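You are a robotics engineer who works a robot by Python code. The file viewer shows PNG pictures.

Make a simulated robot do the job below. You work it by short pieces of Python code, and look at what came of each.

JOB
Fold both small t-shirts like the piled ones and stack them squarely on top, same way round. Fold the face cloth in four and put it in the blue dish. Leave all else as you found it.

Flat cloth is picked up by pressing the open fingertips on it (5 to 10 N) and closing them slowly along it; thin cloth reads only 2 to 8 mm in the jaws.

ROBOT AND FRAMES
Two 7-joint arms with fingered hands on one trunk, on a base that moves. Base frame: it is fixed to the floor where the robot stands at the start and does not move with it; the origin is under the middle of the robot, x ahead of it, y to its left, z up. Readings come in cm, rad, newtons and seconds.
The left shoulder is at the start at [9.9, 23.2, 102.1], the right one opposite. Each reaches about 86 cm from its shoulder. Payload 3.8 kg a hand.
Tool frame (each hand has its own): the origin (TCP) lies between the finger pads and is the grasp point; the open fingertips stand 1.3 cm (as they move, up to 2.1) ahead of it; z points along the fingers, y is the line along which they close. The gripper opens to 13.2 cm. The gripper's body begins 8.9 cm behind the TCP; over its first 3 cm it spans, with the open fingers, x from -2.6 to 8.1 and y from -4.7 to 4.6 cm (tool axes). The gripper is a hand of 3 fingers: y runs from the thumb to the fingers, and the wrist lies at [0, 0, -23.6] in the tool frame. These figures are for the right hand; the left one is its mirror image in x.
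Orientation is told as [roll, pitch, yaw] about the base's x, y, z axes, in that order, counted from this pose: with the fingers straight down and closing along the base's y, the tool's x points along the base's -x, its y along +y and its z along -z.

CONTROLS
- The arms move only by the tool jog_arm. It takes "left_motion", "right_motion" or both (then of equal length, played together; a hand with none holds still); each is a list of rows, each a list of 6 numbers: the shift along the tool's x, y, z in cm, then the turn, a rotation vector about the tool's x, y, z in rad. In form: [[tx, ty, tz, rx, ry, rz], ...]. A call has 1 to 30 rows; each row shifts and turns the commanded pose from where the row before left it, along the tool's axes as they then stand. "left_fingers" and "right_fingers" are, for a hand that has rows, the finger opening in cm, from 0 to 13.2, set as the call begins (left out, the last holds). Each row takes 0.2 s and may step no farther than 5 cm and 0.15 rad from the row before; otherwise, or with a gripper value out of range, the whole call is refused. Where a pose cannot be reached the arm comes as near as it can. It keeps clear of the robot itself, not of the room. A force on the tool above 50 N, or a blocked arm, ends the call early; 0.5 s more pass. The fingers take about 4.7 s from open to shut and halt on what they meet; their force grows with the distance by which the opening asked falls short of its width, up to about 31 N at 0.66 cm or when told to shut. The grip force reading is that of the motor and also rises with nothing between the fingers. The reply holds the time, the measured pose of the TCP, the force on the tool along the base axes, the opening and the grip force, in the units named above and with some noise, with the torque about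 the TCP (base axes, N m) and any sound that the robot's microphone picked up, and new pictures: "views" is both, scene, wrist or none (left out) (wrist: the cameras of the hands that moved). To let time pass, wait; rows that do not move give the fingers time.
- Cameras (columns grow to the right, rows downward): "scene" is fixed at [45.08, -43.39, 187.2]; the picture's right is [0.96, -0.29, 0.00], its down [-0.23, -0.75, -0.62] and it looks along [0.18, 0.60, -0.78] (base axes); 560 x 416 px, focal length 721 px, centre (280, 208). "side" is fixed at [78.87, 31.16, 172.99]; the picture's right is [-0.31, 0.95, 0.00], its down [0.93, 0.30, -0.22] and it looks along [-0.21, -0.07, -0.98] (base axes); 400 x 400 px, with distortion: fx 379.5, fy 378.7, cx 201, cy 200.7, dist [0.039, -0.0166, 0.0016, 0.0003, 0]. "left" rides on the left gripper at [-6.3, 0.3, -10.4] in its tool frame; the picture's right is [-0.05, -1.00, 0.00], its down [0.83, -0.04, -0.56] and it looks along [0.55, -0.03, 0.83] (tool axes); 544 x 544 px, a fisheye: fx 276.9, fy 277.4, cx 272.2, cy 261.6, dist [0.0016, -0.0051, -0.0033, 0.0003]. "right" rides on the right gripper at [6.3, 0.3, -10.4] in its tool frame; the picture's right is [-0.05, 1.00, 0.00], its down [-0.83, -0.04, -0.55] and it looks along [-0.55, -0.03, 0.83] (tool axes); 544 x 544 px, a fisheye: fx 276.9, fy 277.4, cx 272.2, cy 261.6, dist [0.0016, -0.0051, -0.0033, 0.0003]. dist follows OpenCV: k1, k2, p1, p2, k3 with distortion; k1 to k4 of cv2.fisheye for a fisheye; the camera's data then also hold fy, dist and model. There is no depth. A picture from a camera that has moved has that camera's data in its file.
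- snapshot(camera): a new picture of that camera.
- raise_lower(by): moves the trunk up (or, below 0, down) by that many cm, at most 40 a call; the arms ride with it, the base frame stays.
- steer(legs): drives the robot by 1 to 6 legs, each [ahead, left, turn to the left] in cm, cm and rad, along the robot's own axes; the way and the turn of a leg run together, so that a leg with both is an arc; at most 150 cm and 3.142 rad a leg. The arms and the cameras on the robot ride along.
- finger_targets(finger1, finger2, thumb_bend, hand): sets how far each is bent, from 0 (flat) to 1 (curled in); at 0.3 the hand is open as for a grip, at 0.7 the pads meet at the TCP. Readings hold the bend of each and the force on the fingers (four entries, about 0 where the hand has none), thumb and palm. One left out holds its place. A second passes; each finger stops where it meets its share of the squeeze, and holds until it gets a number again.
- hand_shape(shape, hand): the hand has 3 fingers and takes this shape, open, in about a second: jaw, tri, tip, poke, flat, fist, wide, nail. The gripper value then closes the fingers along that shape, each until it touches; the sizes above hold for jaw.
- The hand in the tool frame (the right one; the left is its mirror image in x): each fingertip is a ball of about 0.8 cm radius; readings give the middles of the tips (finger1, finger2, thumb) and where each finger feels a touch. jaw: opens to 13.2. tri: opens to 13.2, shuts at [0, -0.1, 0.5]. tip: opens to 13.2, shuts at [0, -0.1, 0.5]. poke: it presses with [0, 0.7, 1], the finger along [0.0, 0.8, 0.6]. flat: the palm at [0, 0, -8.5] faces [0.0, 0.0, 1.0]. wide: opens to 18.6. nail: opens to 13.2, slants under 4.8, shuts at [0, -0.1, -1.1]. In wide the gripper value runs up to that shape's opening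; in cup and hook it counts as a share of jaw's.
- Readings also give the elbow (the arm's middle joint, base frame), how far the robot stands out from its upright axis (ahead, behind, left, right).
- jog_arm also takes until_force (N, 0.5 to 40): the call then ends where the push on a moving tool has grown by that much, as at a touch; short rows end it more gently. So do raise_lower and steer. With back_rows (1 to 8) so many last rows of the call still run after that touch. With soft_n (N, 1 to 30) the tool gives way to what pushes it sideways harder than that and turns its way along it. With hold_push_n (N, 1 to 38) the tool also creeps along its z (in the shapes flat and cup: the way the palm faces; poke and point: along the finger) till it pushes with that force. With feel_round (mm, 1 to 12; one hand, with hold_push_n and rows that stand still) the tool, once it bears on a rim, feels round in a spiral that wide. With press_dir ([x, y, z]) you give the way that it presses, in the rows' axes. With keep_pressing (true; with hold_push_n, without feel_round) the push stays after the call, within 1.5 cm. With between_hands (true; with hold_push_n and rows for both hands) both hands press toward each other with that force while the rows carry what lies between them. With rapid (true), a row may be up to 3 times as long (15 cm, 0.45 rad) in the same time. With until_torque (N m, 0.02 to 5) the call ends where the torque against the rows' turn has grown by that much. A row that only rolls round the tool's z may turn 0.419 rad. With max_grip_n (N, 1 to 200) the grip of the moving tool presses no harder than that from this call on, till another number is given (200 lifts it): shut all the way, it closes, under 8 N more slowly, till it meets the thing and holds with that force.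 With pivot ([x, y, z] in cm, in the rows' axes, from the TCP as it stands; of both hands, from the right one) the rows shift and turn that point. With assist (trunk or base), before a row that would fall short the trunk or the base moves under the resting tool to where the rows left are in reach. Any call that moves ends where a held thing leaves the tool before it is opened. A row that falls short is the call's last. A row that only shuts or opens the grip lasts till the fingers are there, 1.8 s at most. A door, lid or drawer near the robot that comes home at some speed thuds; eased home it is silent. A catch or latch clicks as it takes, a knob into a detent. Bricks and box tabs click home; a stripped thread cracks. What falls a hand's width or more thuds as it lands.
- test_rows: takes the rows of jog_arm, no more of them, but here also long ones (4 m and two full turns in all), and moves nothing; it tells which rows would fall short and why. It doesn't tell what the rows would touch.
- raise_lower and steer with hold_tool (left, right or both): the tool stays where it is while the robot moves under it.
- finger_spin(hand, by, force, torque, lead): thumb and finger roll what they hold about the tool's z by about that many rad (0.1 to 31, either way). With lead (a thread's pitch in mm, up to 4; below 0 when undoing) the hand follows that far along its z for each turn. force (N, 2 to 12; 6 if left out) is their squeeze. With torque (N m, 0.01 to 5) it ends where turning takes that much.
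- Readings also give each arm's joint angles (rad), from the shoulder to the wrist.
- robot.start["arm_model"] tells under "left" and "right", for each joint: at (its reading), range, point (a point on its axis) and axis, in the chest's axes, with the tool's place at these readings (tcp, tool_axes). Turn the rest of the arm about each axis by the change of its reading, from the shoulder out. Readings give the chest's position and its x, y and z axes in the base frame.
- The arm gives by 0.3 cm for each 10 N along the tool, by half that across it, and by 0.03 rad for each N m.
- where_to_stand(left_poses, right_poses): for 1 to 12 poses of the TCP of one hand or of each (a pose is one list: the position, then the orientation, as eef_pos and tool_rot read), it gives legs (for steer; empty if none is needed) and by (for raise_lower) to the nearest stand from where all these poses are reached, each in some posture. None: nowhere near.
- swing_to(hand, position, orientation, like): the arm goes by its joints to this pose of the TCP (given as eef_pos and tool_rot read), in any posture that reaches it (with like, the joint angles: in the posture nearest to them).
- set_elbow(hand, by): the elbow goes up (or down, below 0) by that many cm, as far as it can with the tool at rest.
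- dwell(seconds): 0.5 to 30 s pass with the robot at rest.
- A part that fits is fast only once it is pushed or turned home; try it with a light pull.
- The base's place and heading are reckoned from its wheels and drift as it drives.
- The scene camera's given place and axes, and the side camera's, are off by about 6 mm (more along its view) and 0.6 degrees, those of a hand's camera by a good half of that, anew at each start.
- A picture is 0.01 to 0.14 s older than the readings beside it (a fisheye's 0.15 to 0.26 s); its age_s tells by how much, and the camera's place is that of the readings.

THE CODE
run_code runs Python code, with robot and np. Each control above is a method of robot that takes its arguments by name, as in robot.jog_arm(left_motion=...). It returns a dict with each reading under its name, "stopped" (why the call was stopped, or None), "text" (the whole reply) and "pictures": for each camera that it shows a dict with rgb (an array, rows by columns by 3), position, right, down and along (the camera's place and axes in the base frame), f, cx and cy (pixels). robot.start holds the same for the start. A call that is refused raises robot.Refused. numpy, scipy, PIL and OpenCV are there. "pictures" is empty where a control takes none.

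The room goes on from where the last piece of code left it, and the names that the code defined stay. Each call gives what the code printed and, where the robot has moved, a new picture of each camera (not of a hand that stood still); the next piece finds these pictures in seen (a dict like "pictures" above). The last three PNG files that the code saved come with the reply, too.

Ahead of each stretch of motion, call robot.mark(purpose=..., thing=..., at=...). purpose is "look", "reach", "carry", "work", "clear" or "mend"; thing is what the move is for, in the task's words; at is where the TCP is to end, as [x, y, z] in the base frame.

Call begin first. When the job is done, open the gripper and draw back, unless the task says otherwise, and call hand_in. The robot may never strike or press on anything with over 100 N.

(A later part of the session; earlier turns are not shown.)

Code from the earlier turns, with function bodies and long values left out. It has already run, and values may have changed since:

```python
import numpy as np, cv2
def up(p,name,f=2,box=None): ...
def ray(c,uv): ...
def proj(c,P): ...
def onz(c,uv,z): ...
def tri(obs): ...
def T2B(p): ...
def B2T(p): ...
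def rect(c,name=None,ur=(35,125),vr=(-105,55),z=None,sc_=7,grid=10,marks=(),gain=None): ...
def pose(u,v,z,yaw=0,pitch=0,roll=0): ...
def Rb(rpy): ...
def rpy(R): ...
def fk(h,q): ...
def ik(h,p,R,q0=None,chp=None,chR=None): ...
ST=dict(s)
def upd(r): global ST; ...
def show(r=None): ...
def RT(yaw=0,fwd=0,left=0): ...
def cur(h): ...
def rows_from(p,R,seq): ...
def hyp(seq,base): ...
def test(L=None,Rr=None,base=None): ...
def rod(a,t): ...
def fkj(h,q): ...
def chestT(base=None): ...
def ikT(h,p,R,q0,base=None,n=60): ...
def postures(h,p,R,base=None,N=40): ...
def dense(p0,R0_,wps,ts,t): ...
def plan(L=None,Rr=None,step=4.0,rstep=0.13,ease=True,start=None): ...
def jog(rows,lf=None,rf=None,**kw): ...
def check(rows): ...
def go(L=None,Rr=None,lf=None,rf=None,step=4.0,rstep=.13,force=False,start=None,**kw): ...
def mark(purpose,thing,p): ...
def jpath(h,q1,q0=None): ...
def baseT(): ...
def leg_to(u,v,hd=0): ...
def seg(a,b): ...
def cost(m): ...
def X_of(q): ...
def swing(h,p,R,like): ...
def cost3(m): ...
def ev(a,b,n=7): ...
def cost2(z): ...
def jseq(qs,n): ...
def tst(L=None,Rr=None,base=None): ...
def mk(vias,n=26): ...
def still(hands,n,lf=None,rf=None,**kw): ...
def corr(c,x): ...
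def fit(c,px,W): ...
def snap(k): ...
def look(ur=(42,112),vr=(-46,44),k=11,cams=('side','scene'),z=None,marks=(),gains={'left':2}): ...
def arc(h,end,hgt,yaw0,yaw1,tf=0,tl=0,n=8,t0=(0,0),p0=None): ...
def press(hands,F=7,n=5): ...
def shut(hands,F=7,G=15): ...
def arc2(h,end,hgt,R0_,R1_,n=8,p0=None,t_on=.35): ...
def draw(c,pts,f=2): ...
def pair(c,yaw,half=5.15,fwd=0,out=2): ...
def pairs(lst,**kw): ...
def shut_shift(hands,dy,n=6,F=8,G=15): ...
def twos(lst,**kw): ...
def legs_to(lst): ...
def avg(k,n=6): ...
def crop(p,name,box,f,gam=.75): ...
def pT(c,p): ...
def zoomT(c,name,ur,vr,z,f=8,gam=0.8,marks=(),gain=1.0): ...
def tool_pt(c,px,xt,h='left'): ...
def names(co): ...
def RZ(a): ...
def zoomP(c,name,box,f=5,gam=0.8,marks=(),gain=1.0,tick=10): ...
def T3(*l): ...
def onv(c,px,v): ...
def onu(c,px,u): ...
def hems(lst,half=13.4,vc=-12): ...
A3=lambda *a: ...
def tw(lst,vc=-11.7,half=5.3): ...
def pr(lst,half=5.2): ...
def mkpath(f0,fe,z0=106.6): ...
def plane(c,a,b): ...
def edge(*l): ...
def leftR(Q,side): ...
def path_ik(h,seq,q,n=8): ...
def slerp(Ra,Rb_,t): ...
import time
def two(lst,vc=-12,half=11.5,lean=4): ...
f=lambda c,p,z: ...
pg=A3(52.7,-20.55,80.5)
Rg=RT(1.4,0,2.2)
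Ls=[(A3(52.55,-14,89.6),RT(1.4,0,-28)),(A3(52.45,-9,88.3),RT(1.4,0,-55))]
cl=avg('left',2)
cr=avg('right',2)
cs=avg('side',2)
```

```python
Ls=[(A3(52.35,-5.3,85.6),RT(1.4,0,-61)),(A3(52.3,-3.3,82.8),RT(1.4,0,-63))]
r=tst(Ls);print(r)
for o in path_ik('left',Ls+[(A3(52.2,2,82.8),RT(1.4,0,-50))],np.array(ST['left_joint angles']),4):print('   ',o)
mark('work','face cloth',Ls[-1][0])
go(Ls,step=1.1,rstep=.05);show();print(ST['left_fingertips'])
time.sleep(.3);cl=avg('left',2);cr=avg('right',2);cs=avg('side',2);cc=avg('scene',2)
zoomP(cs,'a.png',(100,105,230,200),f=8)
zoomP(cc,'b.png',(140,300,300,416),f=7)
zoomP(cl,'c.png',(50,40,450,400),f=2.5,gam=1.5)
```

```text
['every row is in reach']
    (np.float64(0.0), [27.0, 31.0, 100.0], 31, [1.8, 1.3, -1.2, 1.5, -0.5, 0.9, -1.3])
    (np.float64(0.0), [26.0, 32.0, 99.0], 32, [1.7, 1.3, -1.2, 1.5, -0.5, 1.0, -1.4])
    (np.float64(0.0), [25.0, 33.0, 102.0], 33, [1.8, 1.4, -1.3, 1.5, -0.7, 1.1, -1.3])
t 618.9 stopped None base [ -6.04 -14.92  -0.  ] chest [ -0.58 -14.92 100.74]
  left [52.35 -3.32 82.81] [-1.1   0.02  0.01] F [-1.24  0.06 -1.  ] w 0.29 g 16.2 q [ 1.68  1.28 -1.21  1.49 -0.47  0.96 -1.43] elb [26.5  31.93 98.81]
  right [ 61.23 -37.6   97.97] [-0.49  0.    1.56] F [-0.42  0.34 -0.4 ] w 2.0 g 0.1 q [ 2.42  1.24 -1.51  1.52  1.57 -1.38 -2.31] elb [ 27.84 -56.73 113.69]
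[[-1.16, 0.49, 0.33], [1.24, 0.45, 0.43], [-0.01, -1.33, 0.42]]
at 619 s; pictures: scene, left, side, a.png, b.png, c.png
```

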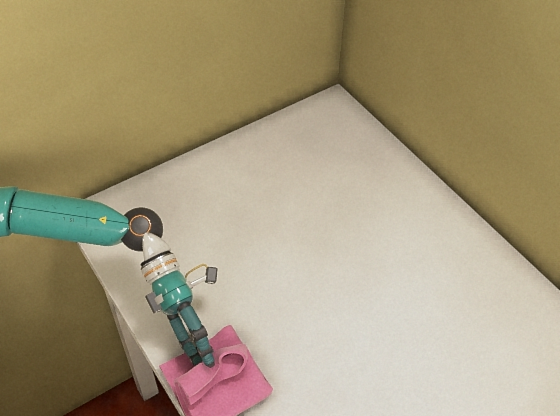

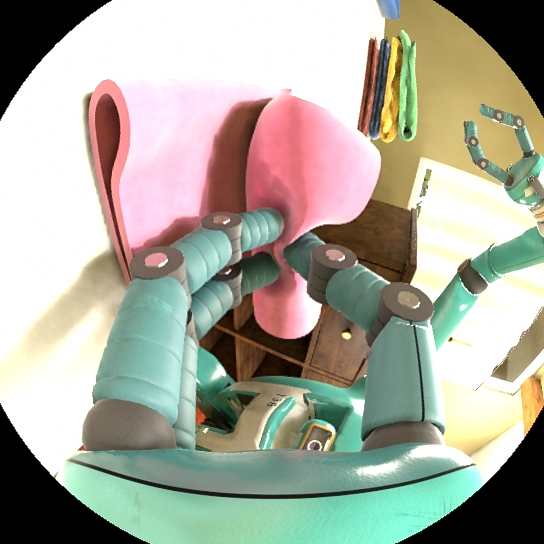

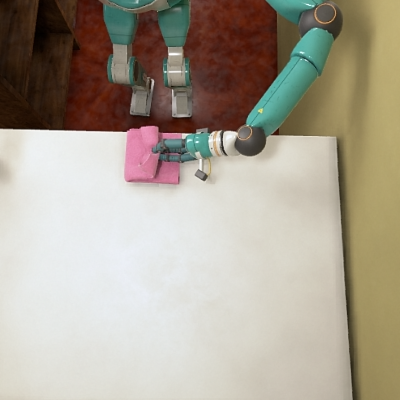

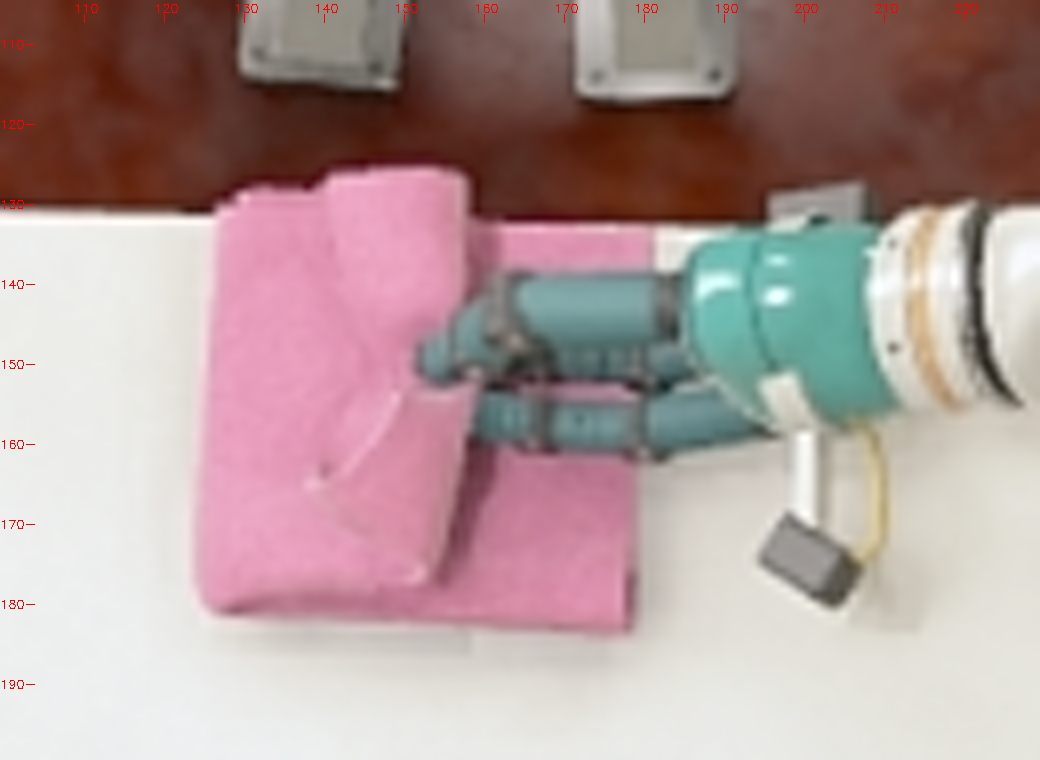

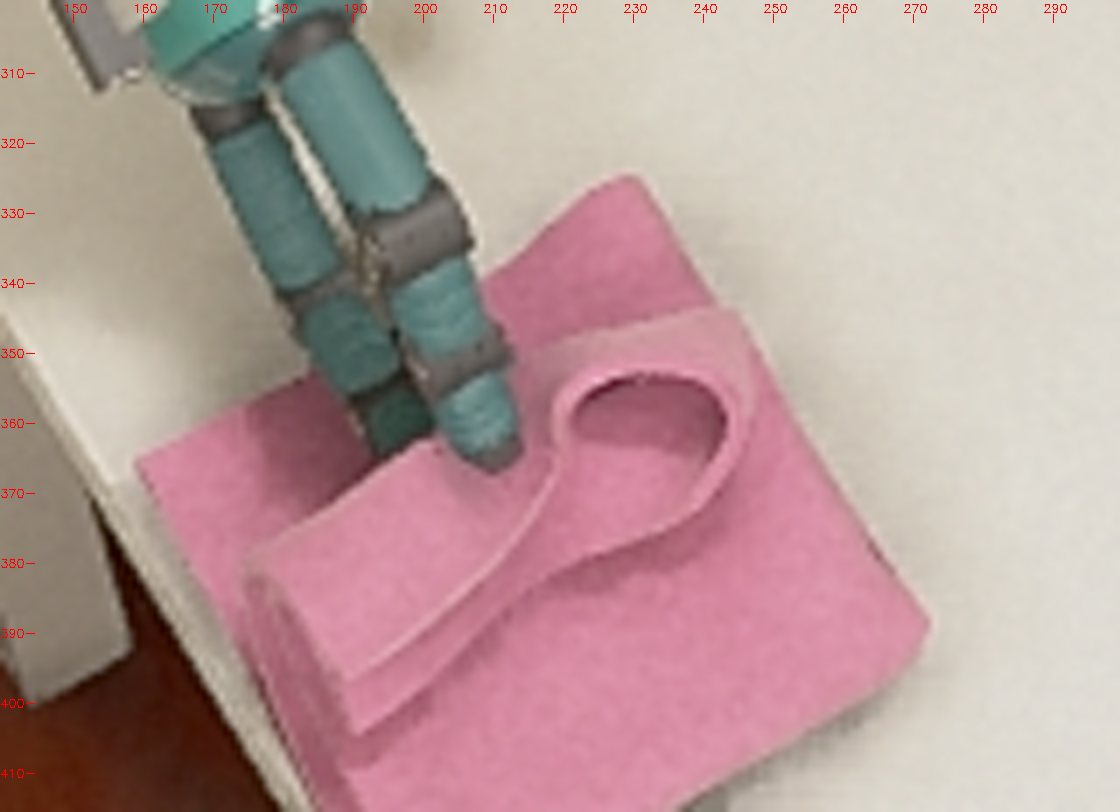

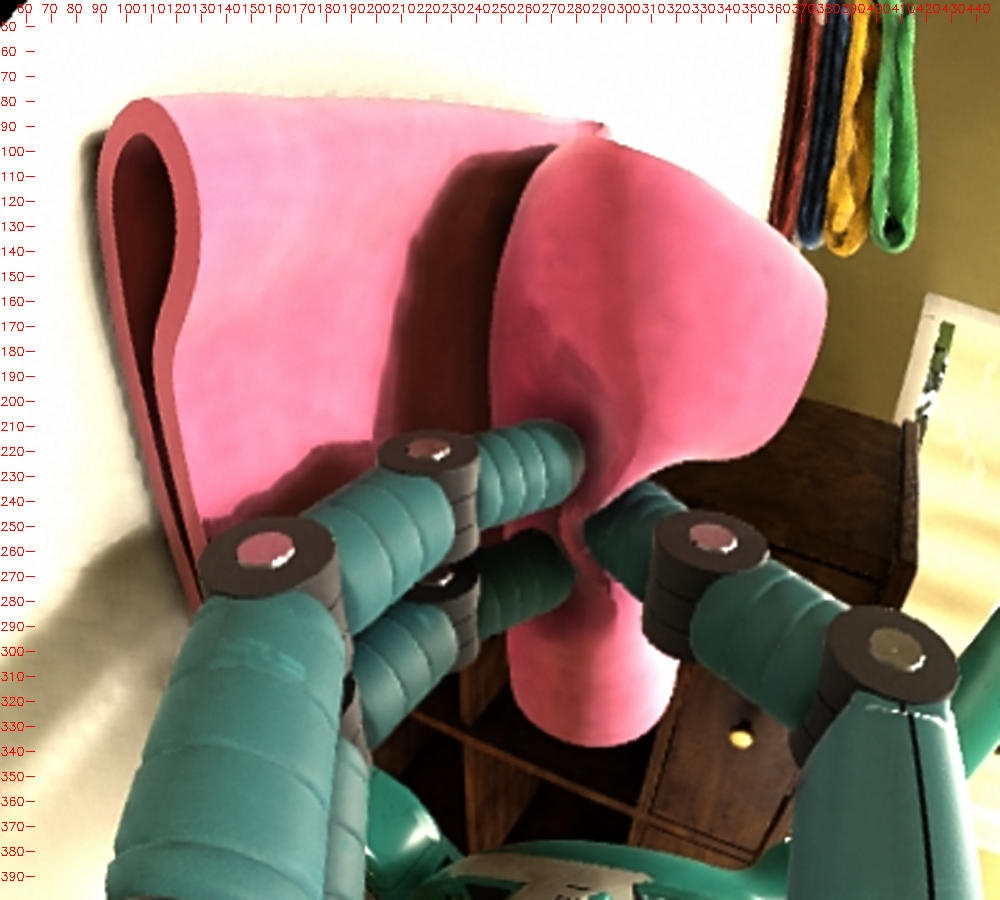

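```python
print('fold outer',f(cs,(126.5,135),80),f(cs,(124,172),80),'left end',f(cs,(181.3,134),79),f(cs,(178.5,178),79.3))
print('flap corners',T3((cs,(140,127)),(cc,(190,404))),T3((cs,(138,165)),(cc,(242,364))))
Rh=RT(91,4,8)
Rs=[(A3(54,-17,92),RT(91,12,8)),(A3(52.2,-10.6,85.5),Rh),(A3(52.2,-10.2,82.2),Rh)]
r=tst(None,Rs+[(A3(52.2,-10.2,80.5),Rh)]);print(r)
if all('every row' in x for x in r):
    mark('reach','face cloth, hold it down',Rs[-1][0])
    go(None,Rs[:2],rf=1.5,step=3.5,rstep=.12)
    time.sleep(.3);cr=avg('right',2);show()
    p,R=Rs[-1];tips=[p+R@np.array(t) for t in ST['right_fingertips']]
    zoomP(cr,'a.png',(120,100,440,400),f=3,gam=1.2,marks=[(t[0],t[1],80.5) for t in tips])
```

```text
fold outer [ 46.6 -12.7  80. ] [ 56.6 -12.7  80. ] left end [45.6  1.4 79. ] [57.7  1.1 79.3]
flap corners (array([45.7, -8.9, 82.9]), [[-0.4, 0.4], [-0.9, -0.2]]) (array([55.8, -8.4, 84.1]), [[0.7, -0.7], [1.5, 0.3]])
['every row is in reach']
t 621.5 stopped None base [ -6.05 -14.94  -0.  ] chest [ -0.59 -14.94 100.58]
  left [52.35 -3.33 82.84] [-1.1   0.02  0.01] F [-1.43  0.12 -0.8 ] w 0.29 g 15.9 q [ 1.68  1.29 -1.21  1.49 -0.48  0.96 -1.43] elb [26.52 31.91 98.7 ]
  right [ 52.13 -10.62  85.49] [-0.07 -0.14  1.59] F [-0.2   0.37 -0.1 ] w 1.58 g 0.0 q [ 2.33  0.65 -1.49  1.3   1.82 -1.39 -2.01] elb [ 35.54 -39.8  109.  ]
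at 622 s; pictures: scene, right, side, a.png
```

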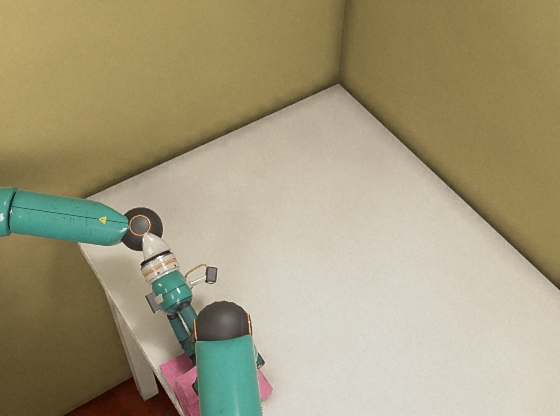

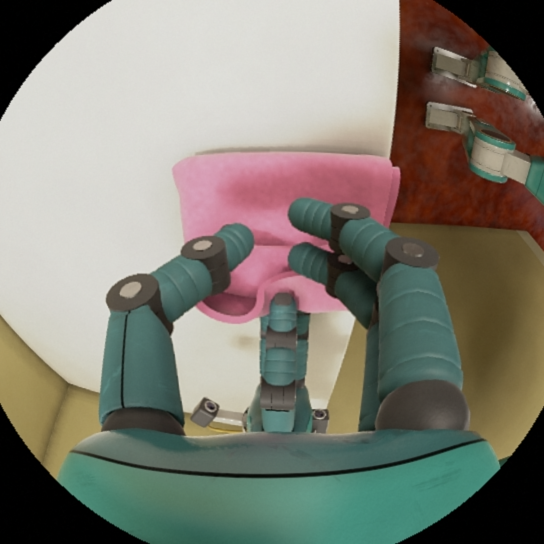

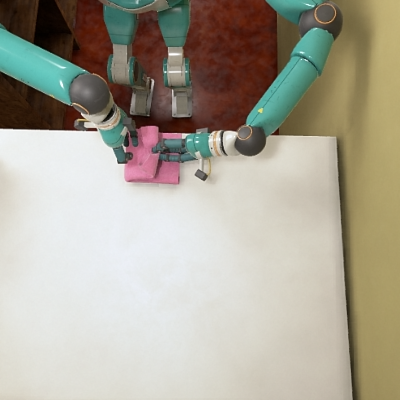

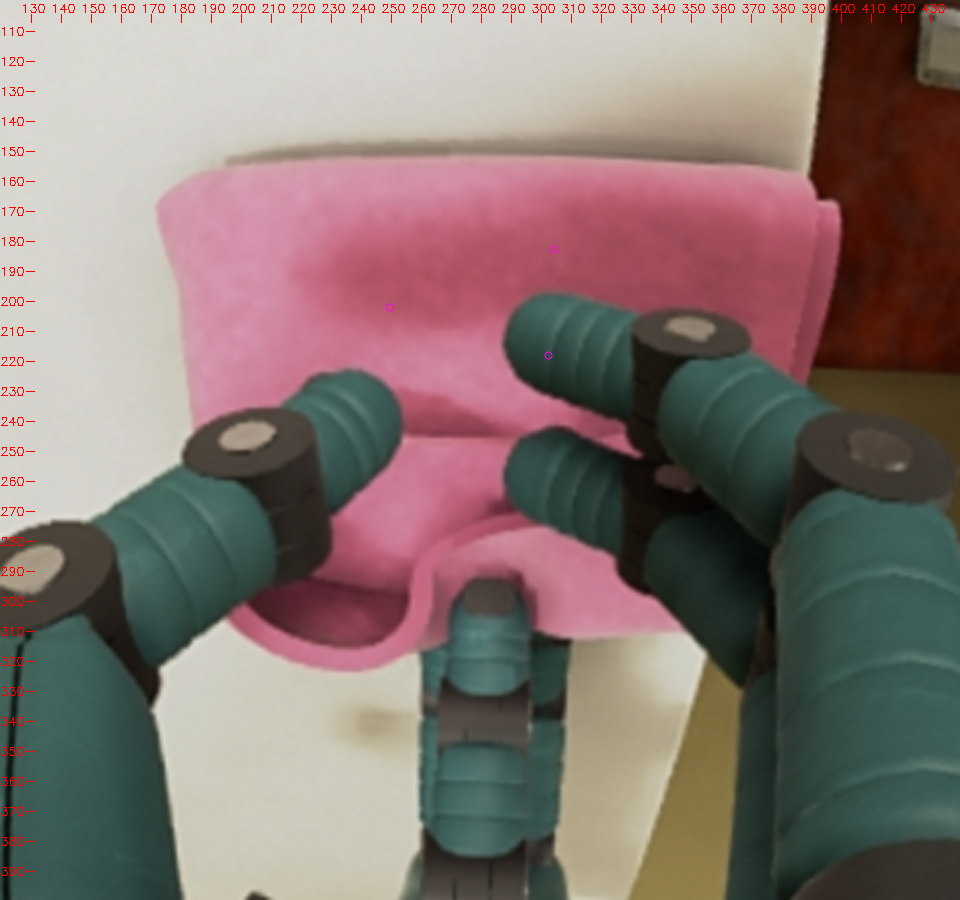

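```python
mark('work','face cloth, hold it down',(52.2,-10.4,81))
go(None,[(A3(52.2,-10.4,81.4),Rh)],step=1.2,rstep=.05,until_force=5)
r=still(['right'],4,hold_push_n=6,keep_pressing=True)
if r['right_wrist_force'][2]<3: r=still(['right'],3,hold_push_n=6,keep_pressing=True)
show()
time.sleep(.3);cr=avg('right',2);cl=avg('left',2);cs=avg('side',2)
zoomP(cr,'a.png',(120,100,440,400),f=3,gam=1.2);zoomP(cl,'b.png',(50,40,450,400),f=2.5,gam=1.5)
```

```text
t 624.5 stopped None base [ -6.07 -14.94  -0.  ] chest [ -0.61 -14.95 100.59]
  left [52.33 -3.37 82.8 ] [-1.1   0.02  0.01] F [-1.37 -0.74 -1.5 ] w 0.27 g 15.8 q [ 1.68  1.29 -1.21  1.49 -0.48  0.96 -1.43] elb [26.52 31.91 98.7 ]
  right [ 52.26 -10.33  81.03] [-0.07 -0.14  1.59] F [-0.51  0.05  4.2 ] w 1.52 g 0.0 q [ 2.25  0.63 -1.5   1.32  1.76 -1.32 -2.  ] elb [ 36.13 -39.66 106.51]
at 625 s; pictures: scene, right, side, a.png, b.png
```

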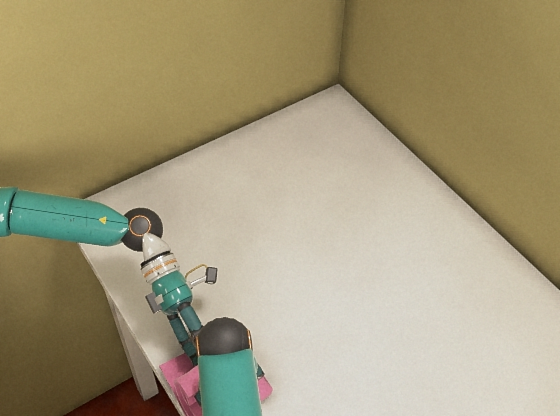

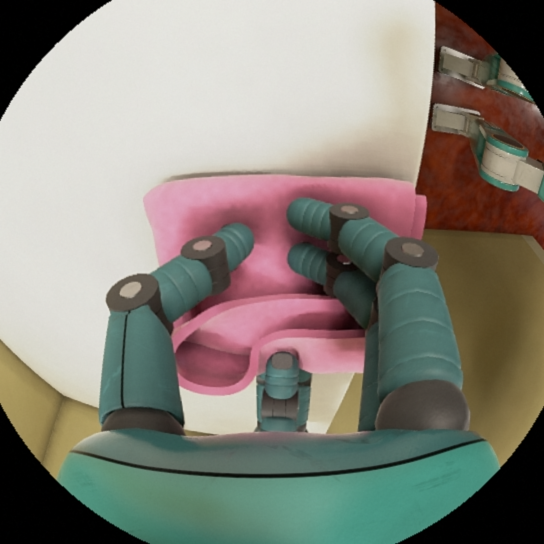

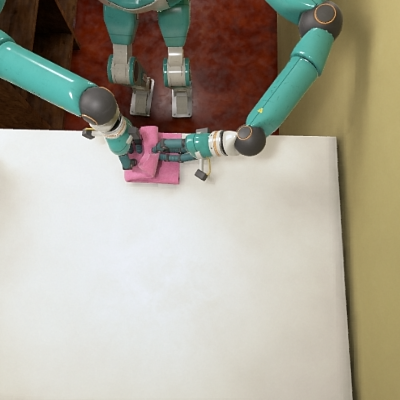

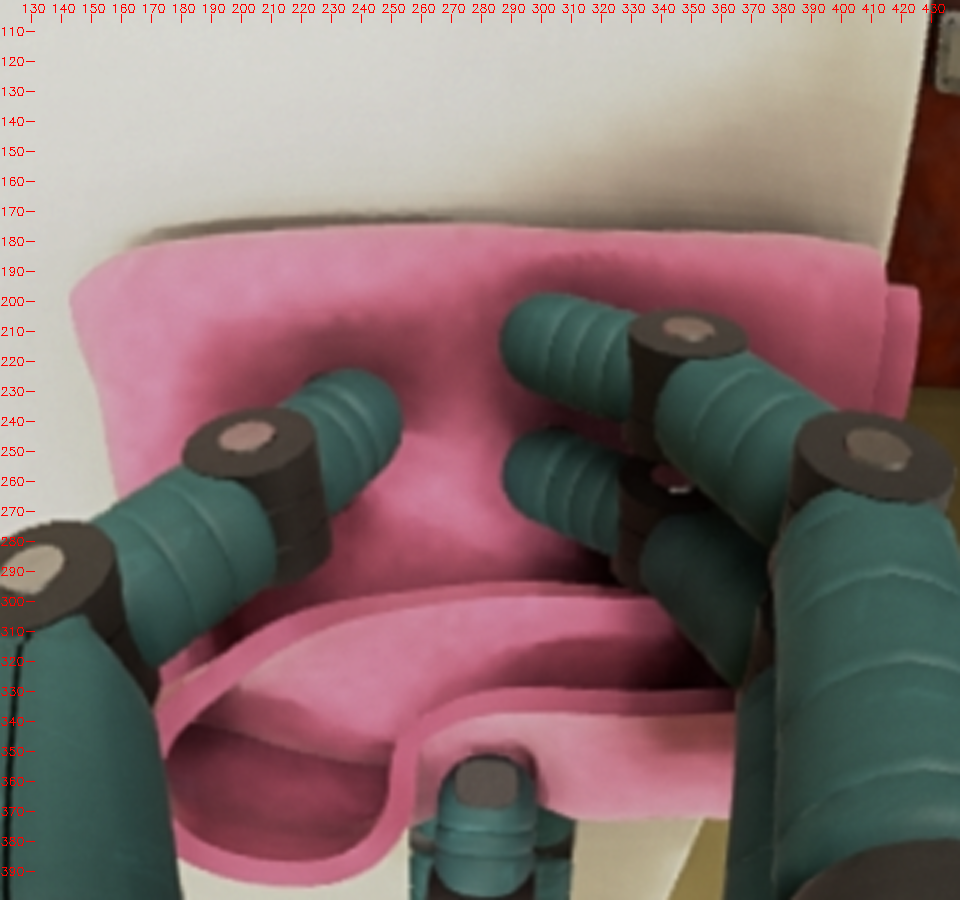

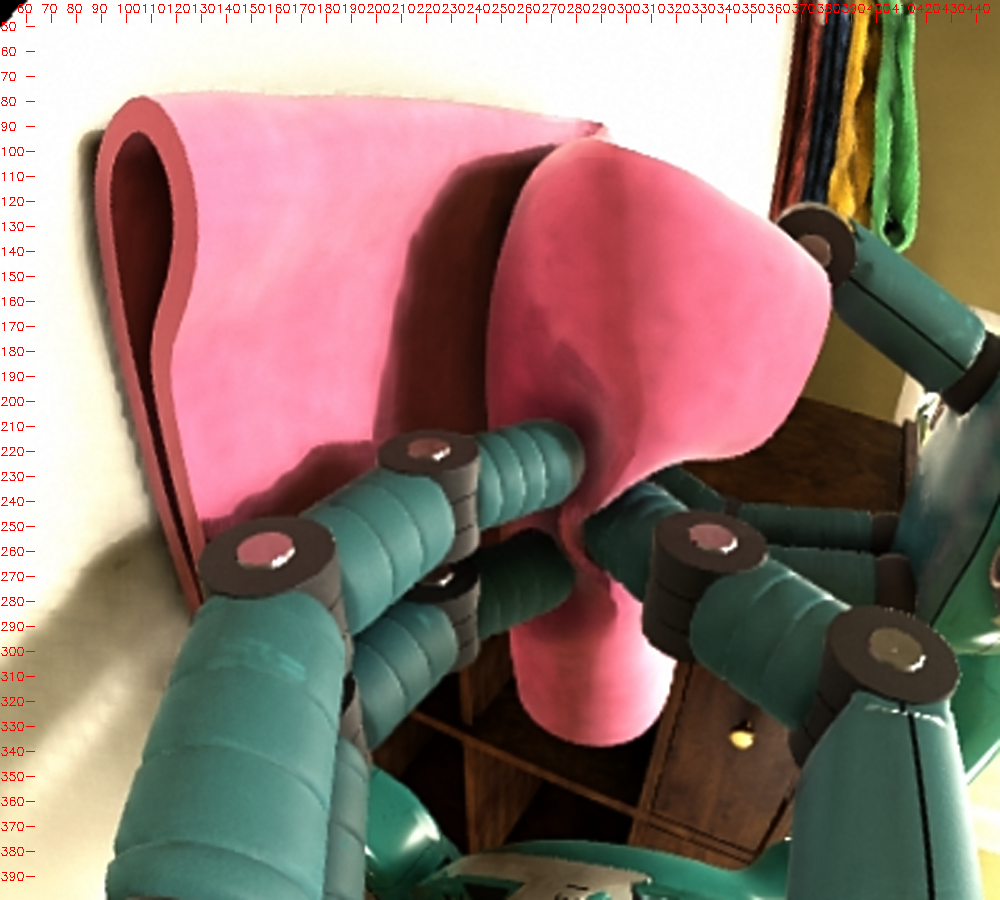

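```python
mark('work','face cloth, unroll the end',(52.3,-.5,82.8))
still(['left'],2,max_grip_n=2);print(ST['left_grasp_force'],ST['left_fingertips'])
go([(A3(52.28,-.6,82.9),RT(1.4,0,-63))],step=.5,rstep=.05,until_force=6);show();print(ST['left_fingertips'])
time.sleep(.3);cr=avg('right',2);cl=avg('left',2);cs=avg('side',2)
zoomP(cr,'a.png',(120,140,440,440),f=3,gam=1.2);zoomP(cl,'b.png',(50,40,450,400),f=2.5,gam=1.5);zoomP(cs,'c.png',(100,105,230,200),f=8)
```

```text
3.2 [[-1.12, 0.57, 0.58], [1.16, 0.54, 0.48], [-0.01, -1.33, 0.42]]
t 627.4 stopped None base [ -6.08 -14.94  -0.  ] chest [ -0.62 -14.94 100.58]
  left [52.27 -0.63 82.86] [-1.1   0.03  0.01] F [-1.24 -0.99 -1.  ] w 0.06 g 2.1 q [ 1.66  1.32 -1.19  1.46 -0.46  1.02 -1.46] elb [25.6  32.72 98.81]
  right [ 52.28 -10.24  80.92] [-0.07 -0.14  1.59] F [-0.66 -0.11  5.3 ] w 1.49 g 0.1 q [ 2.25  0.62 -1.5   1.31  1.76 -1.32 -2.  ] elb [ 36.03 -39.55 106.41]
[[-1.12, 0.57, 0.58], [1.19, 0.42, 0.46], [-0.02, -1.15, 0.43]]
at 628 s; pictures: scene, left, side, a.png, b.png, c.png
```

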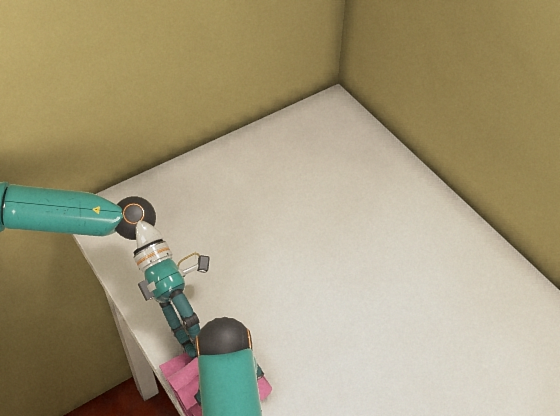

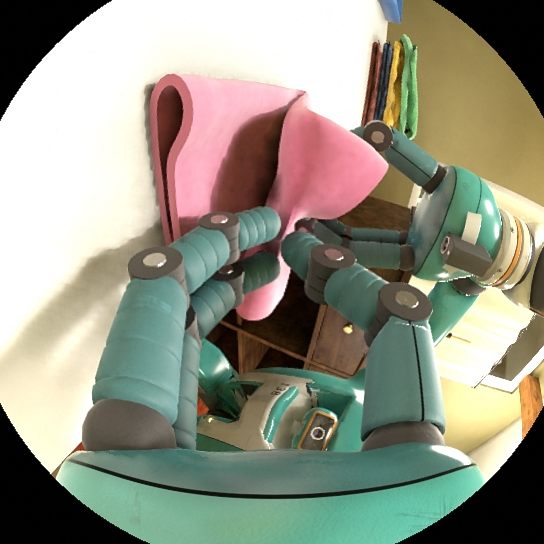

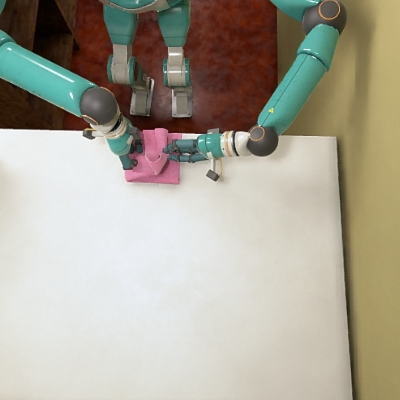

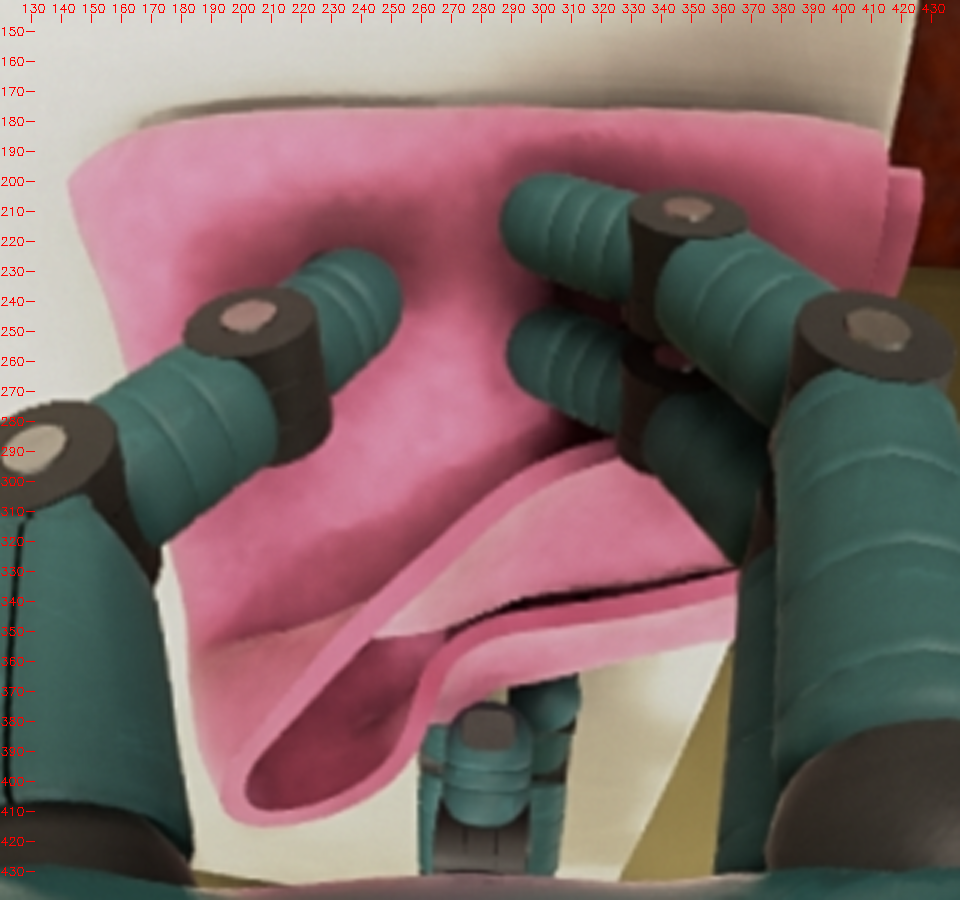

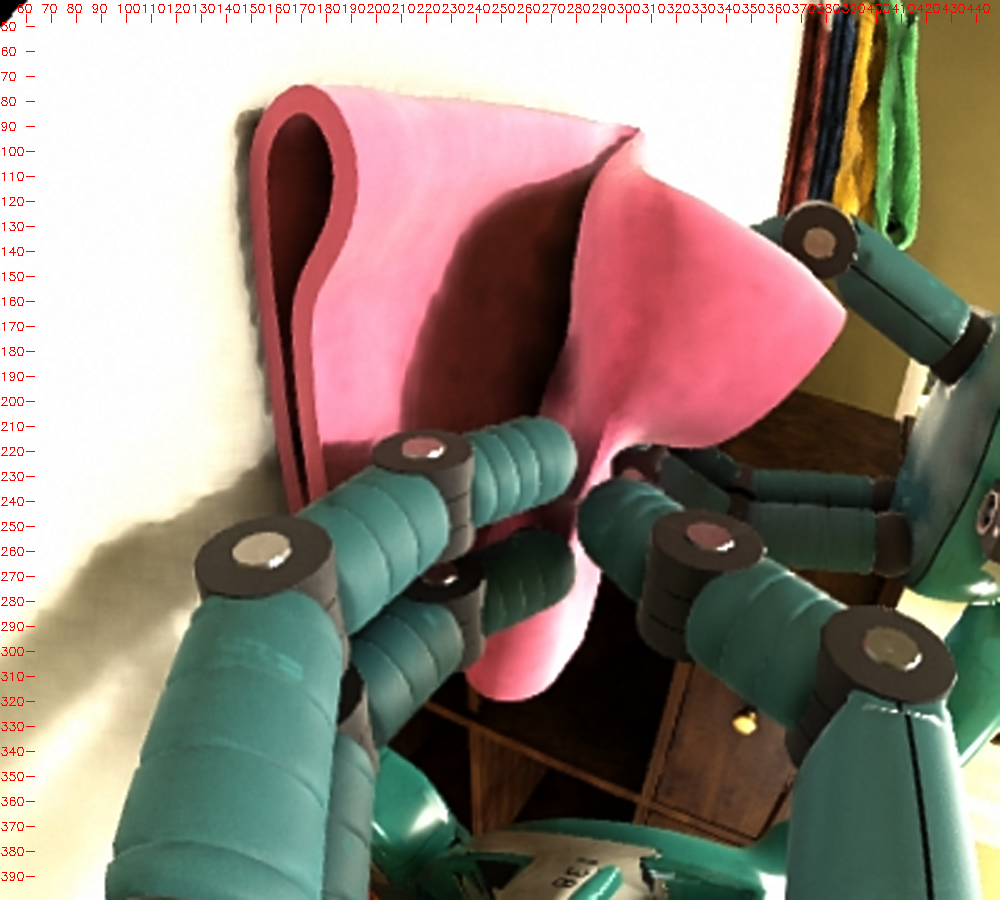

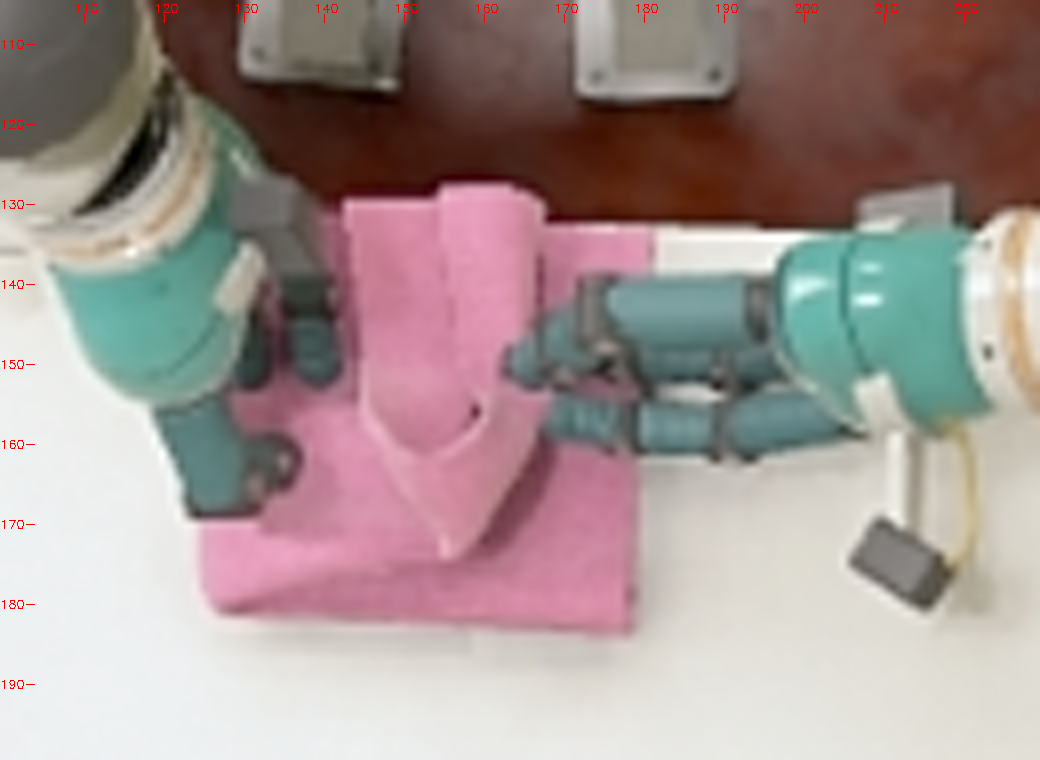

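```python
mark('work','face cloth, unroll the end',(52.2,3.2,82.5))
go([(A3(52.2,3.2,82.5),RT(1.4,0,-63))],step=.55,rstep=.05,until_force=6);show();print(ST['left_fingertips'])
time.sleep(.5);cr=avg('right',2);cl=avg('left',2);cs=avg('side',2)
zoomP(cr,'a.png',(120,140,440,440),f=3,gam=1.2);zoomP(cl,'b.png',(50,40,450,400),f=2.5,gam=1.5);zoomP(cs,'c.png',(100,105,230,200),f=8)
```

```text
STOPPED: stopped in row 4 (left hand): the held thing left the tool; the commanded pose is now the measured one
t 628.7 stopped stopped in row 4 (left hand): the held thing left the tool; the commanded pose is now the measured one base [ -6.09 -14.93  -0.  ] chest [ -0.63 -14.94 100.59]
  left [52.22  1.1  82.67] [-1.1   0.03  0.01] F [-1.29 -0.13 -0.4 ] w 0.0 g 2.2 q [ 1.64  1.34 -1.18  1.44 -0.45  1.06 -1.48] elb [25.03 33.31 98.8 ]
  right [ 52.27 -10.23  80.9 ] [-0.07 -0.14  1.59] F [-0.43 -0.39  5.4 ] w 1.57 g 0.1 q [ 2.25  0.62 -1.5   1.31  1.76 -1.32 -2.  ] elb [ 36.03 -39.55 106.41]
[[-1.15, 0.44, 0.58], [1.19, 0.42, 0.46], [0.04, -0.99, 0.46]]
at 629 s; pictures: scene, left, side, a.png, b.png, c.png
```

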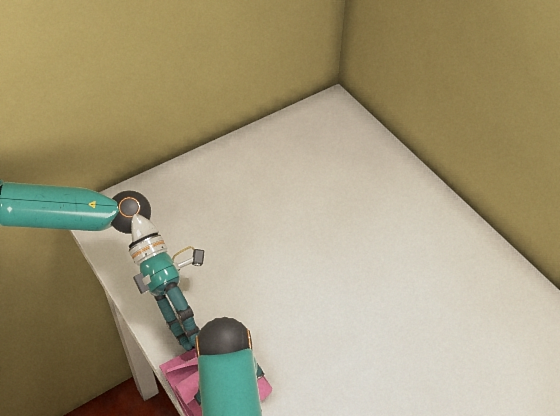

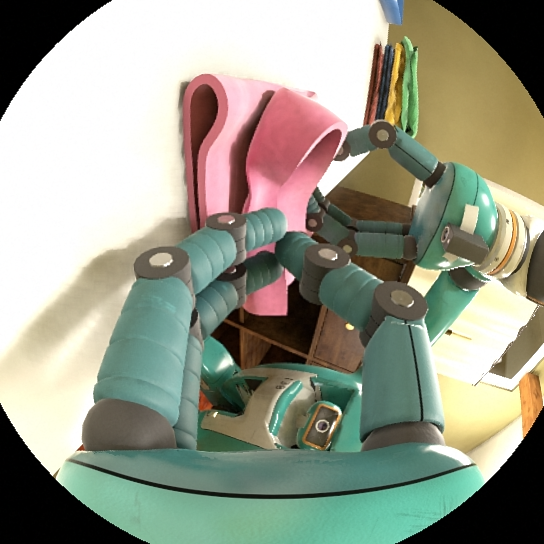

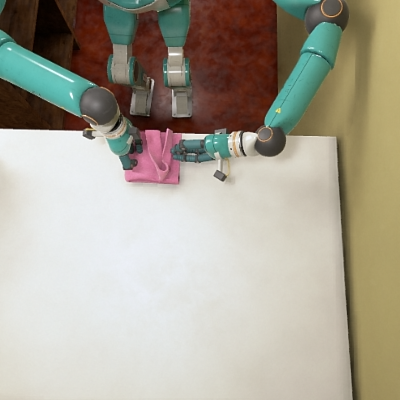

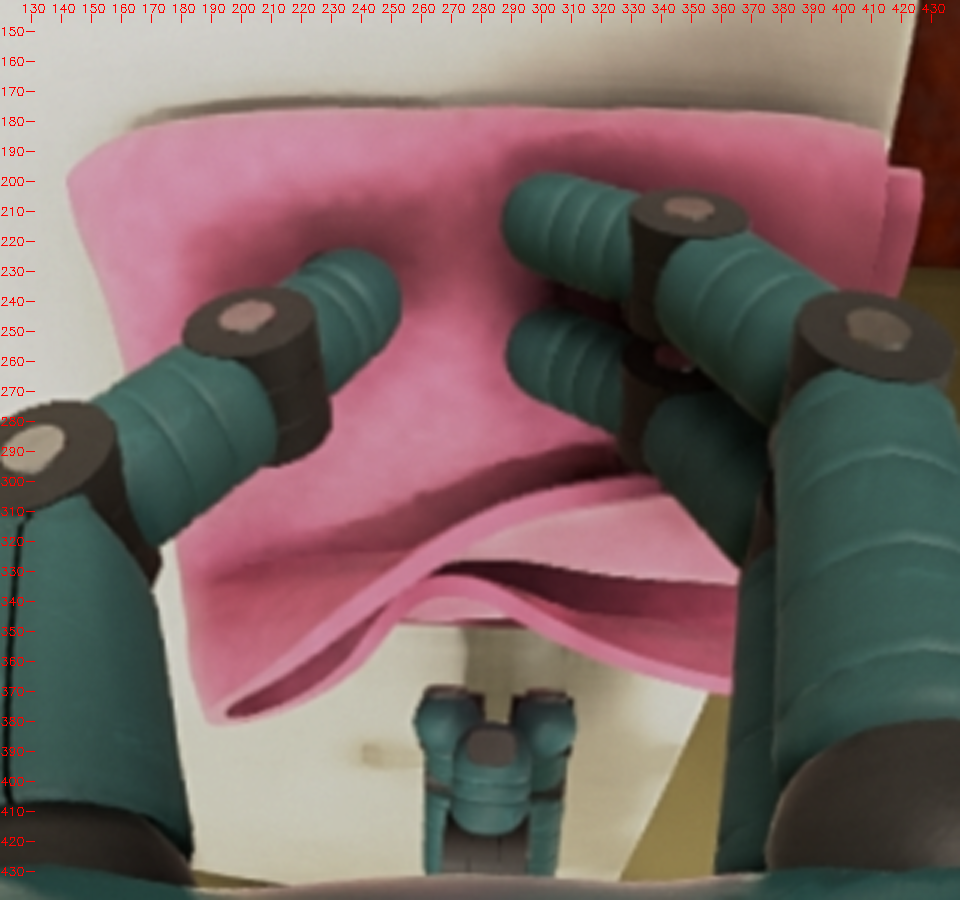

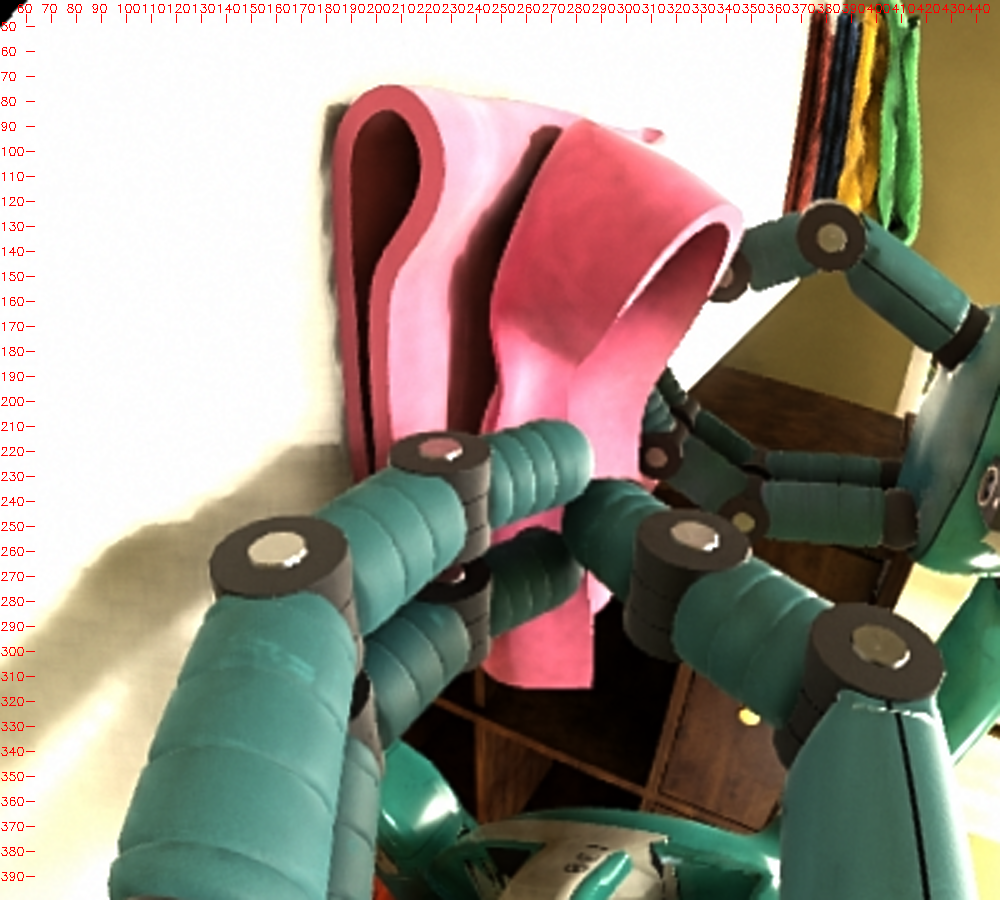

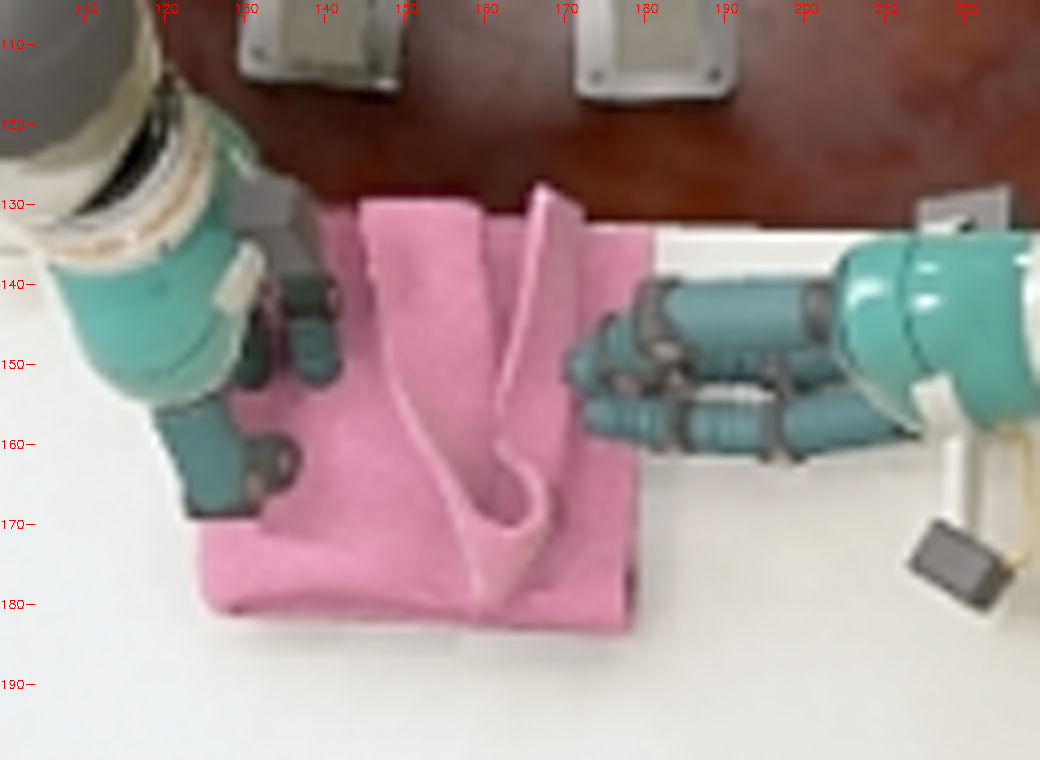

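```python
Lc=[(A3(52.2,7.5,88.5),RT(1.4,0,-38))]
for o in path_ik('left',Lc,np.array(ST['left_joint angles']),4):print('   ',o)
mark('clear','face cloth',Lc[0][0])
go(Lc,lf=2.5,step=2.5,rstep=.1,max_grip_n=16)
time.sleep(.5);cs=avg('side',2);zoomP(cs,'a.png',(100,105,230,200),f=8)
cl=avg('left',2);zoomP(cl,'b.png',(100,40,450,340),f=3,gam=1.5)
show()
```

```text
(np.float64(0.0), [24.0, 33.0, 106.0], 34, [2.0, 1.4, -1.3, 1.5, -0.8, 1.3, -1.1])
t 630.9 stopped None base [ -6.09 -14.93  -0.  ] chest [ -0.63 -14.94 100.58]
  left [52.18  7.53 88.48] [-0.66  0.01  0.02] F [-0.8  -0.91 -0.6 ] w 2.61 g 0.2 q [ 1.97  1.44 -1.28  1.46 -0.83  1.31 -1.13] elb [ 24.51  33.25 105.71]
  right [ 52.27 -10.24  80.93] [-0.07 -0.14  1.59] F [-0.05 -0.51  5.8 ] w 1.31 g 0.1 q [ 2.25  0.62 -1.5   1.31  1.76 -1.32 -2.  ] elb [ 36.03 -39.55 106.41]
at 631 s; pictures: scene, left, side, a.png, b.png
```

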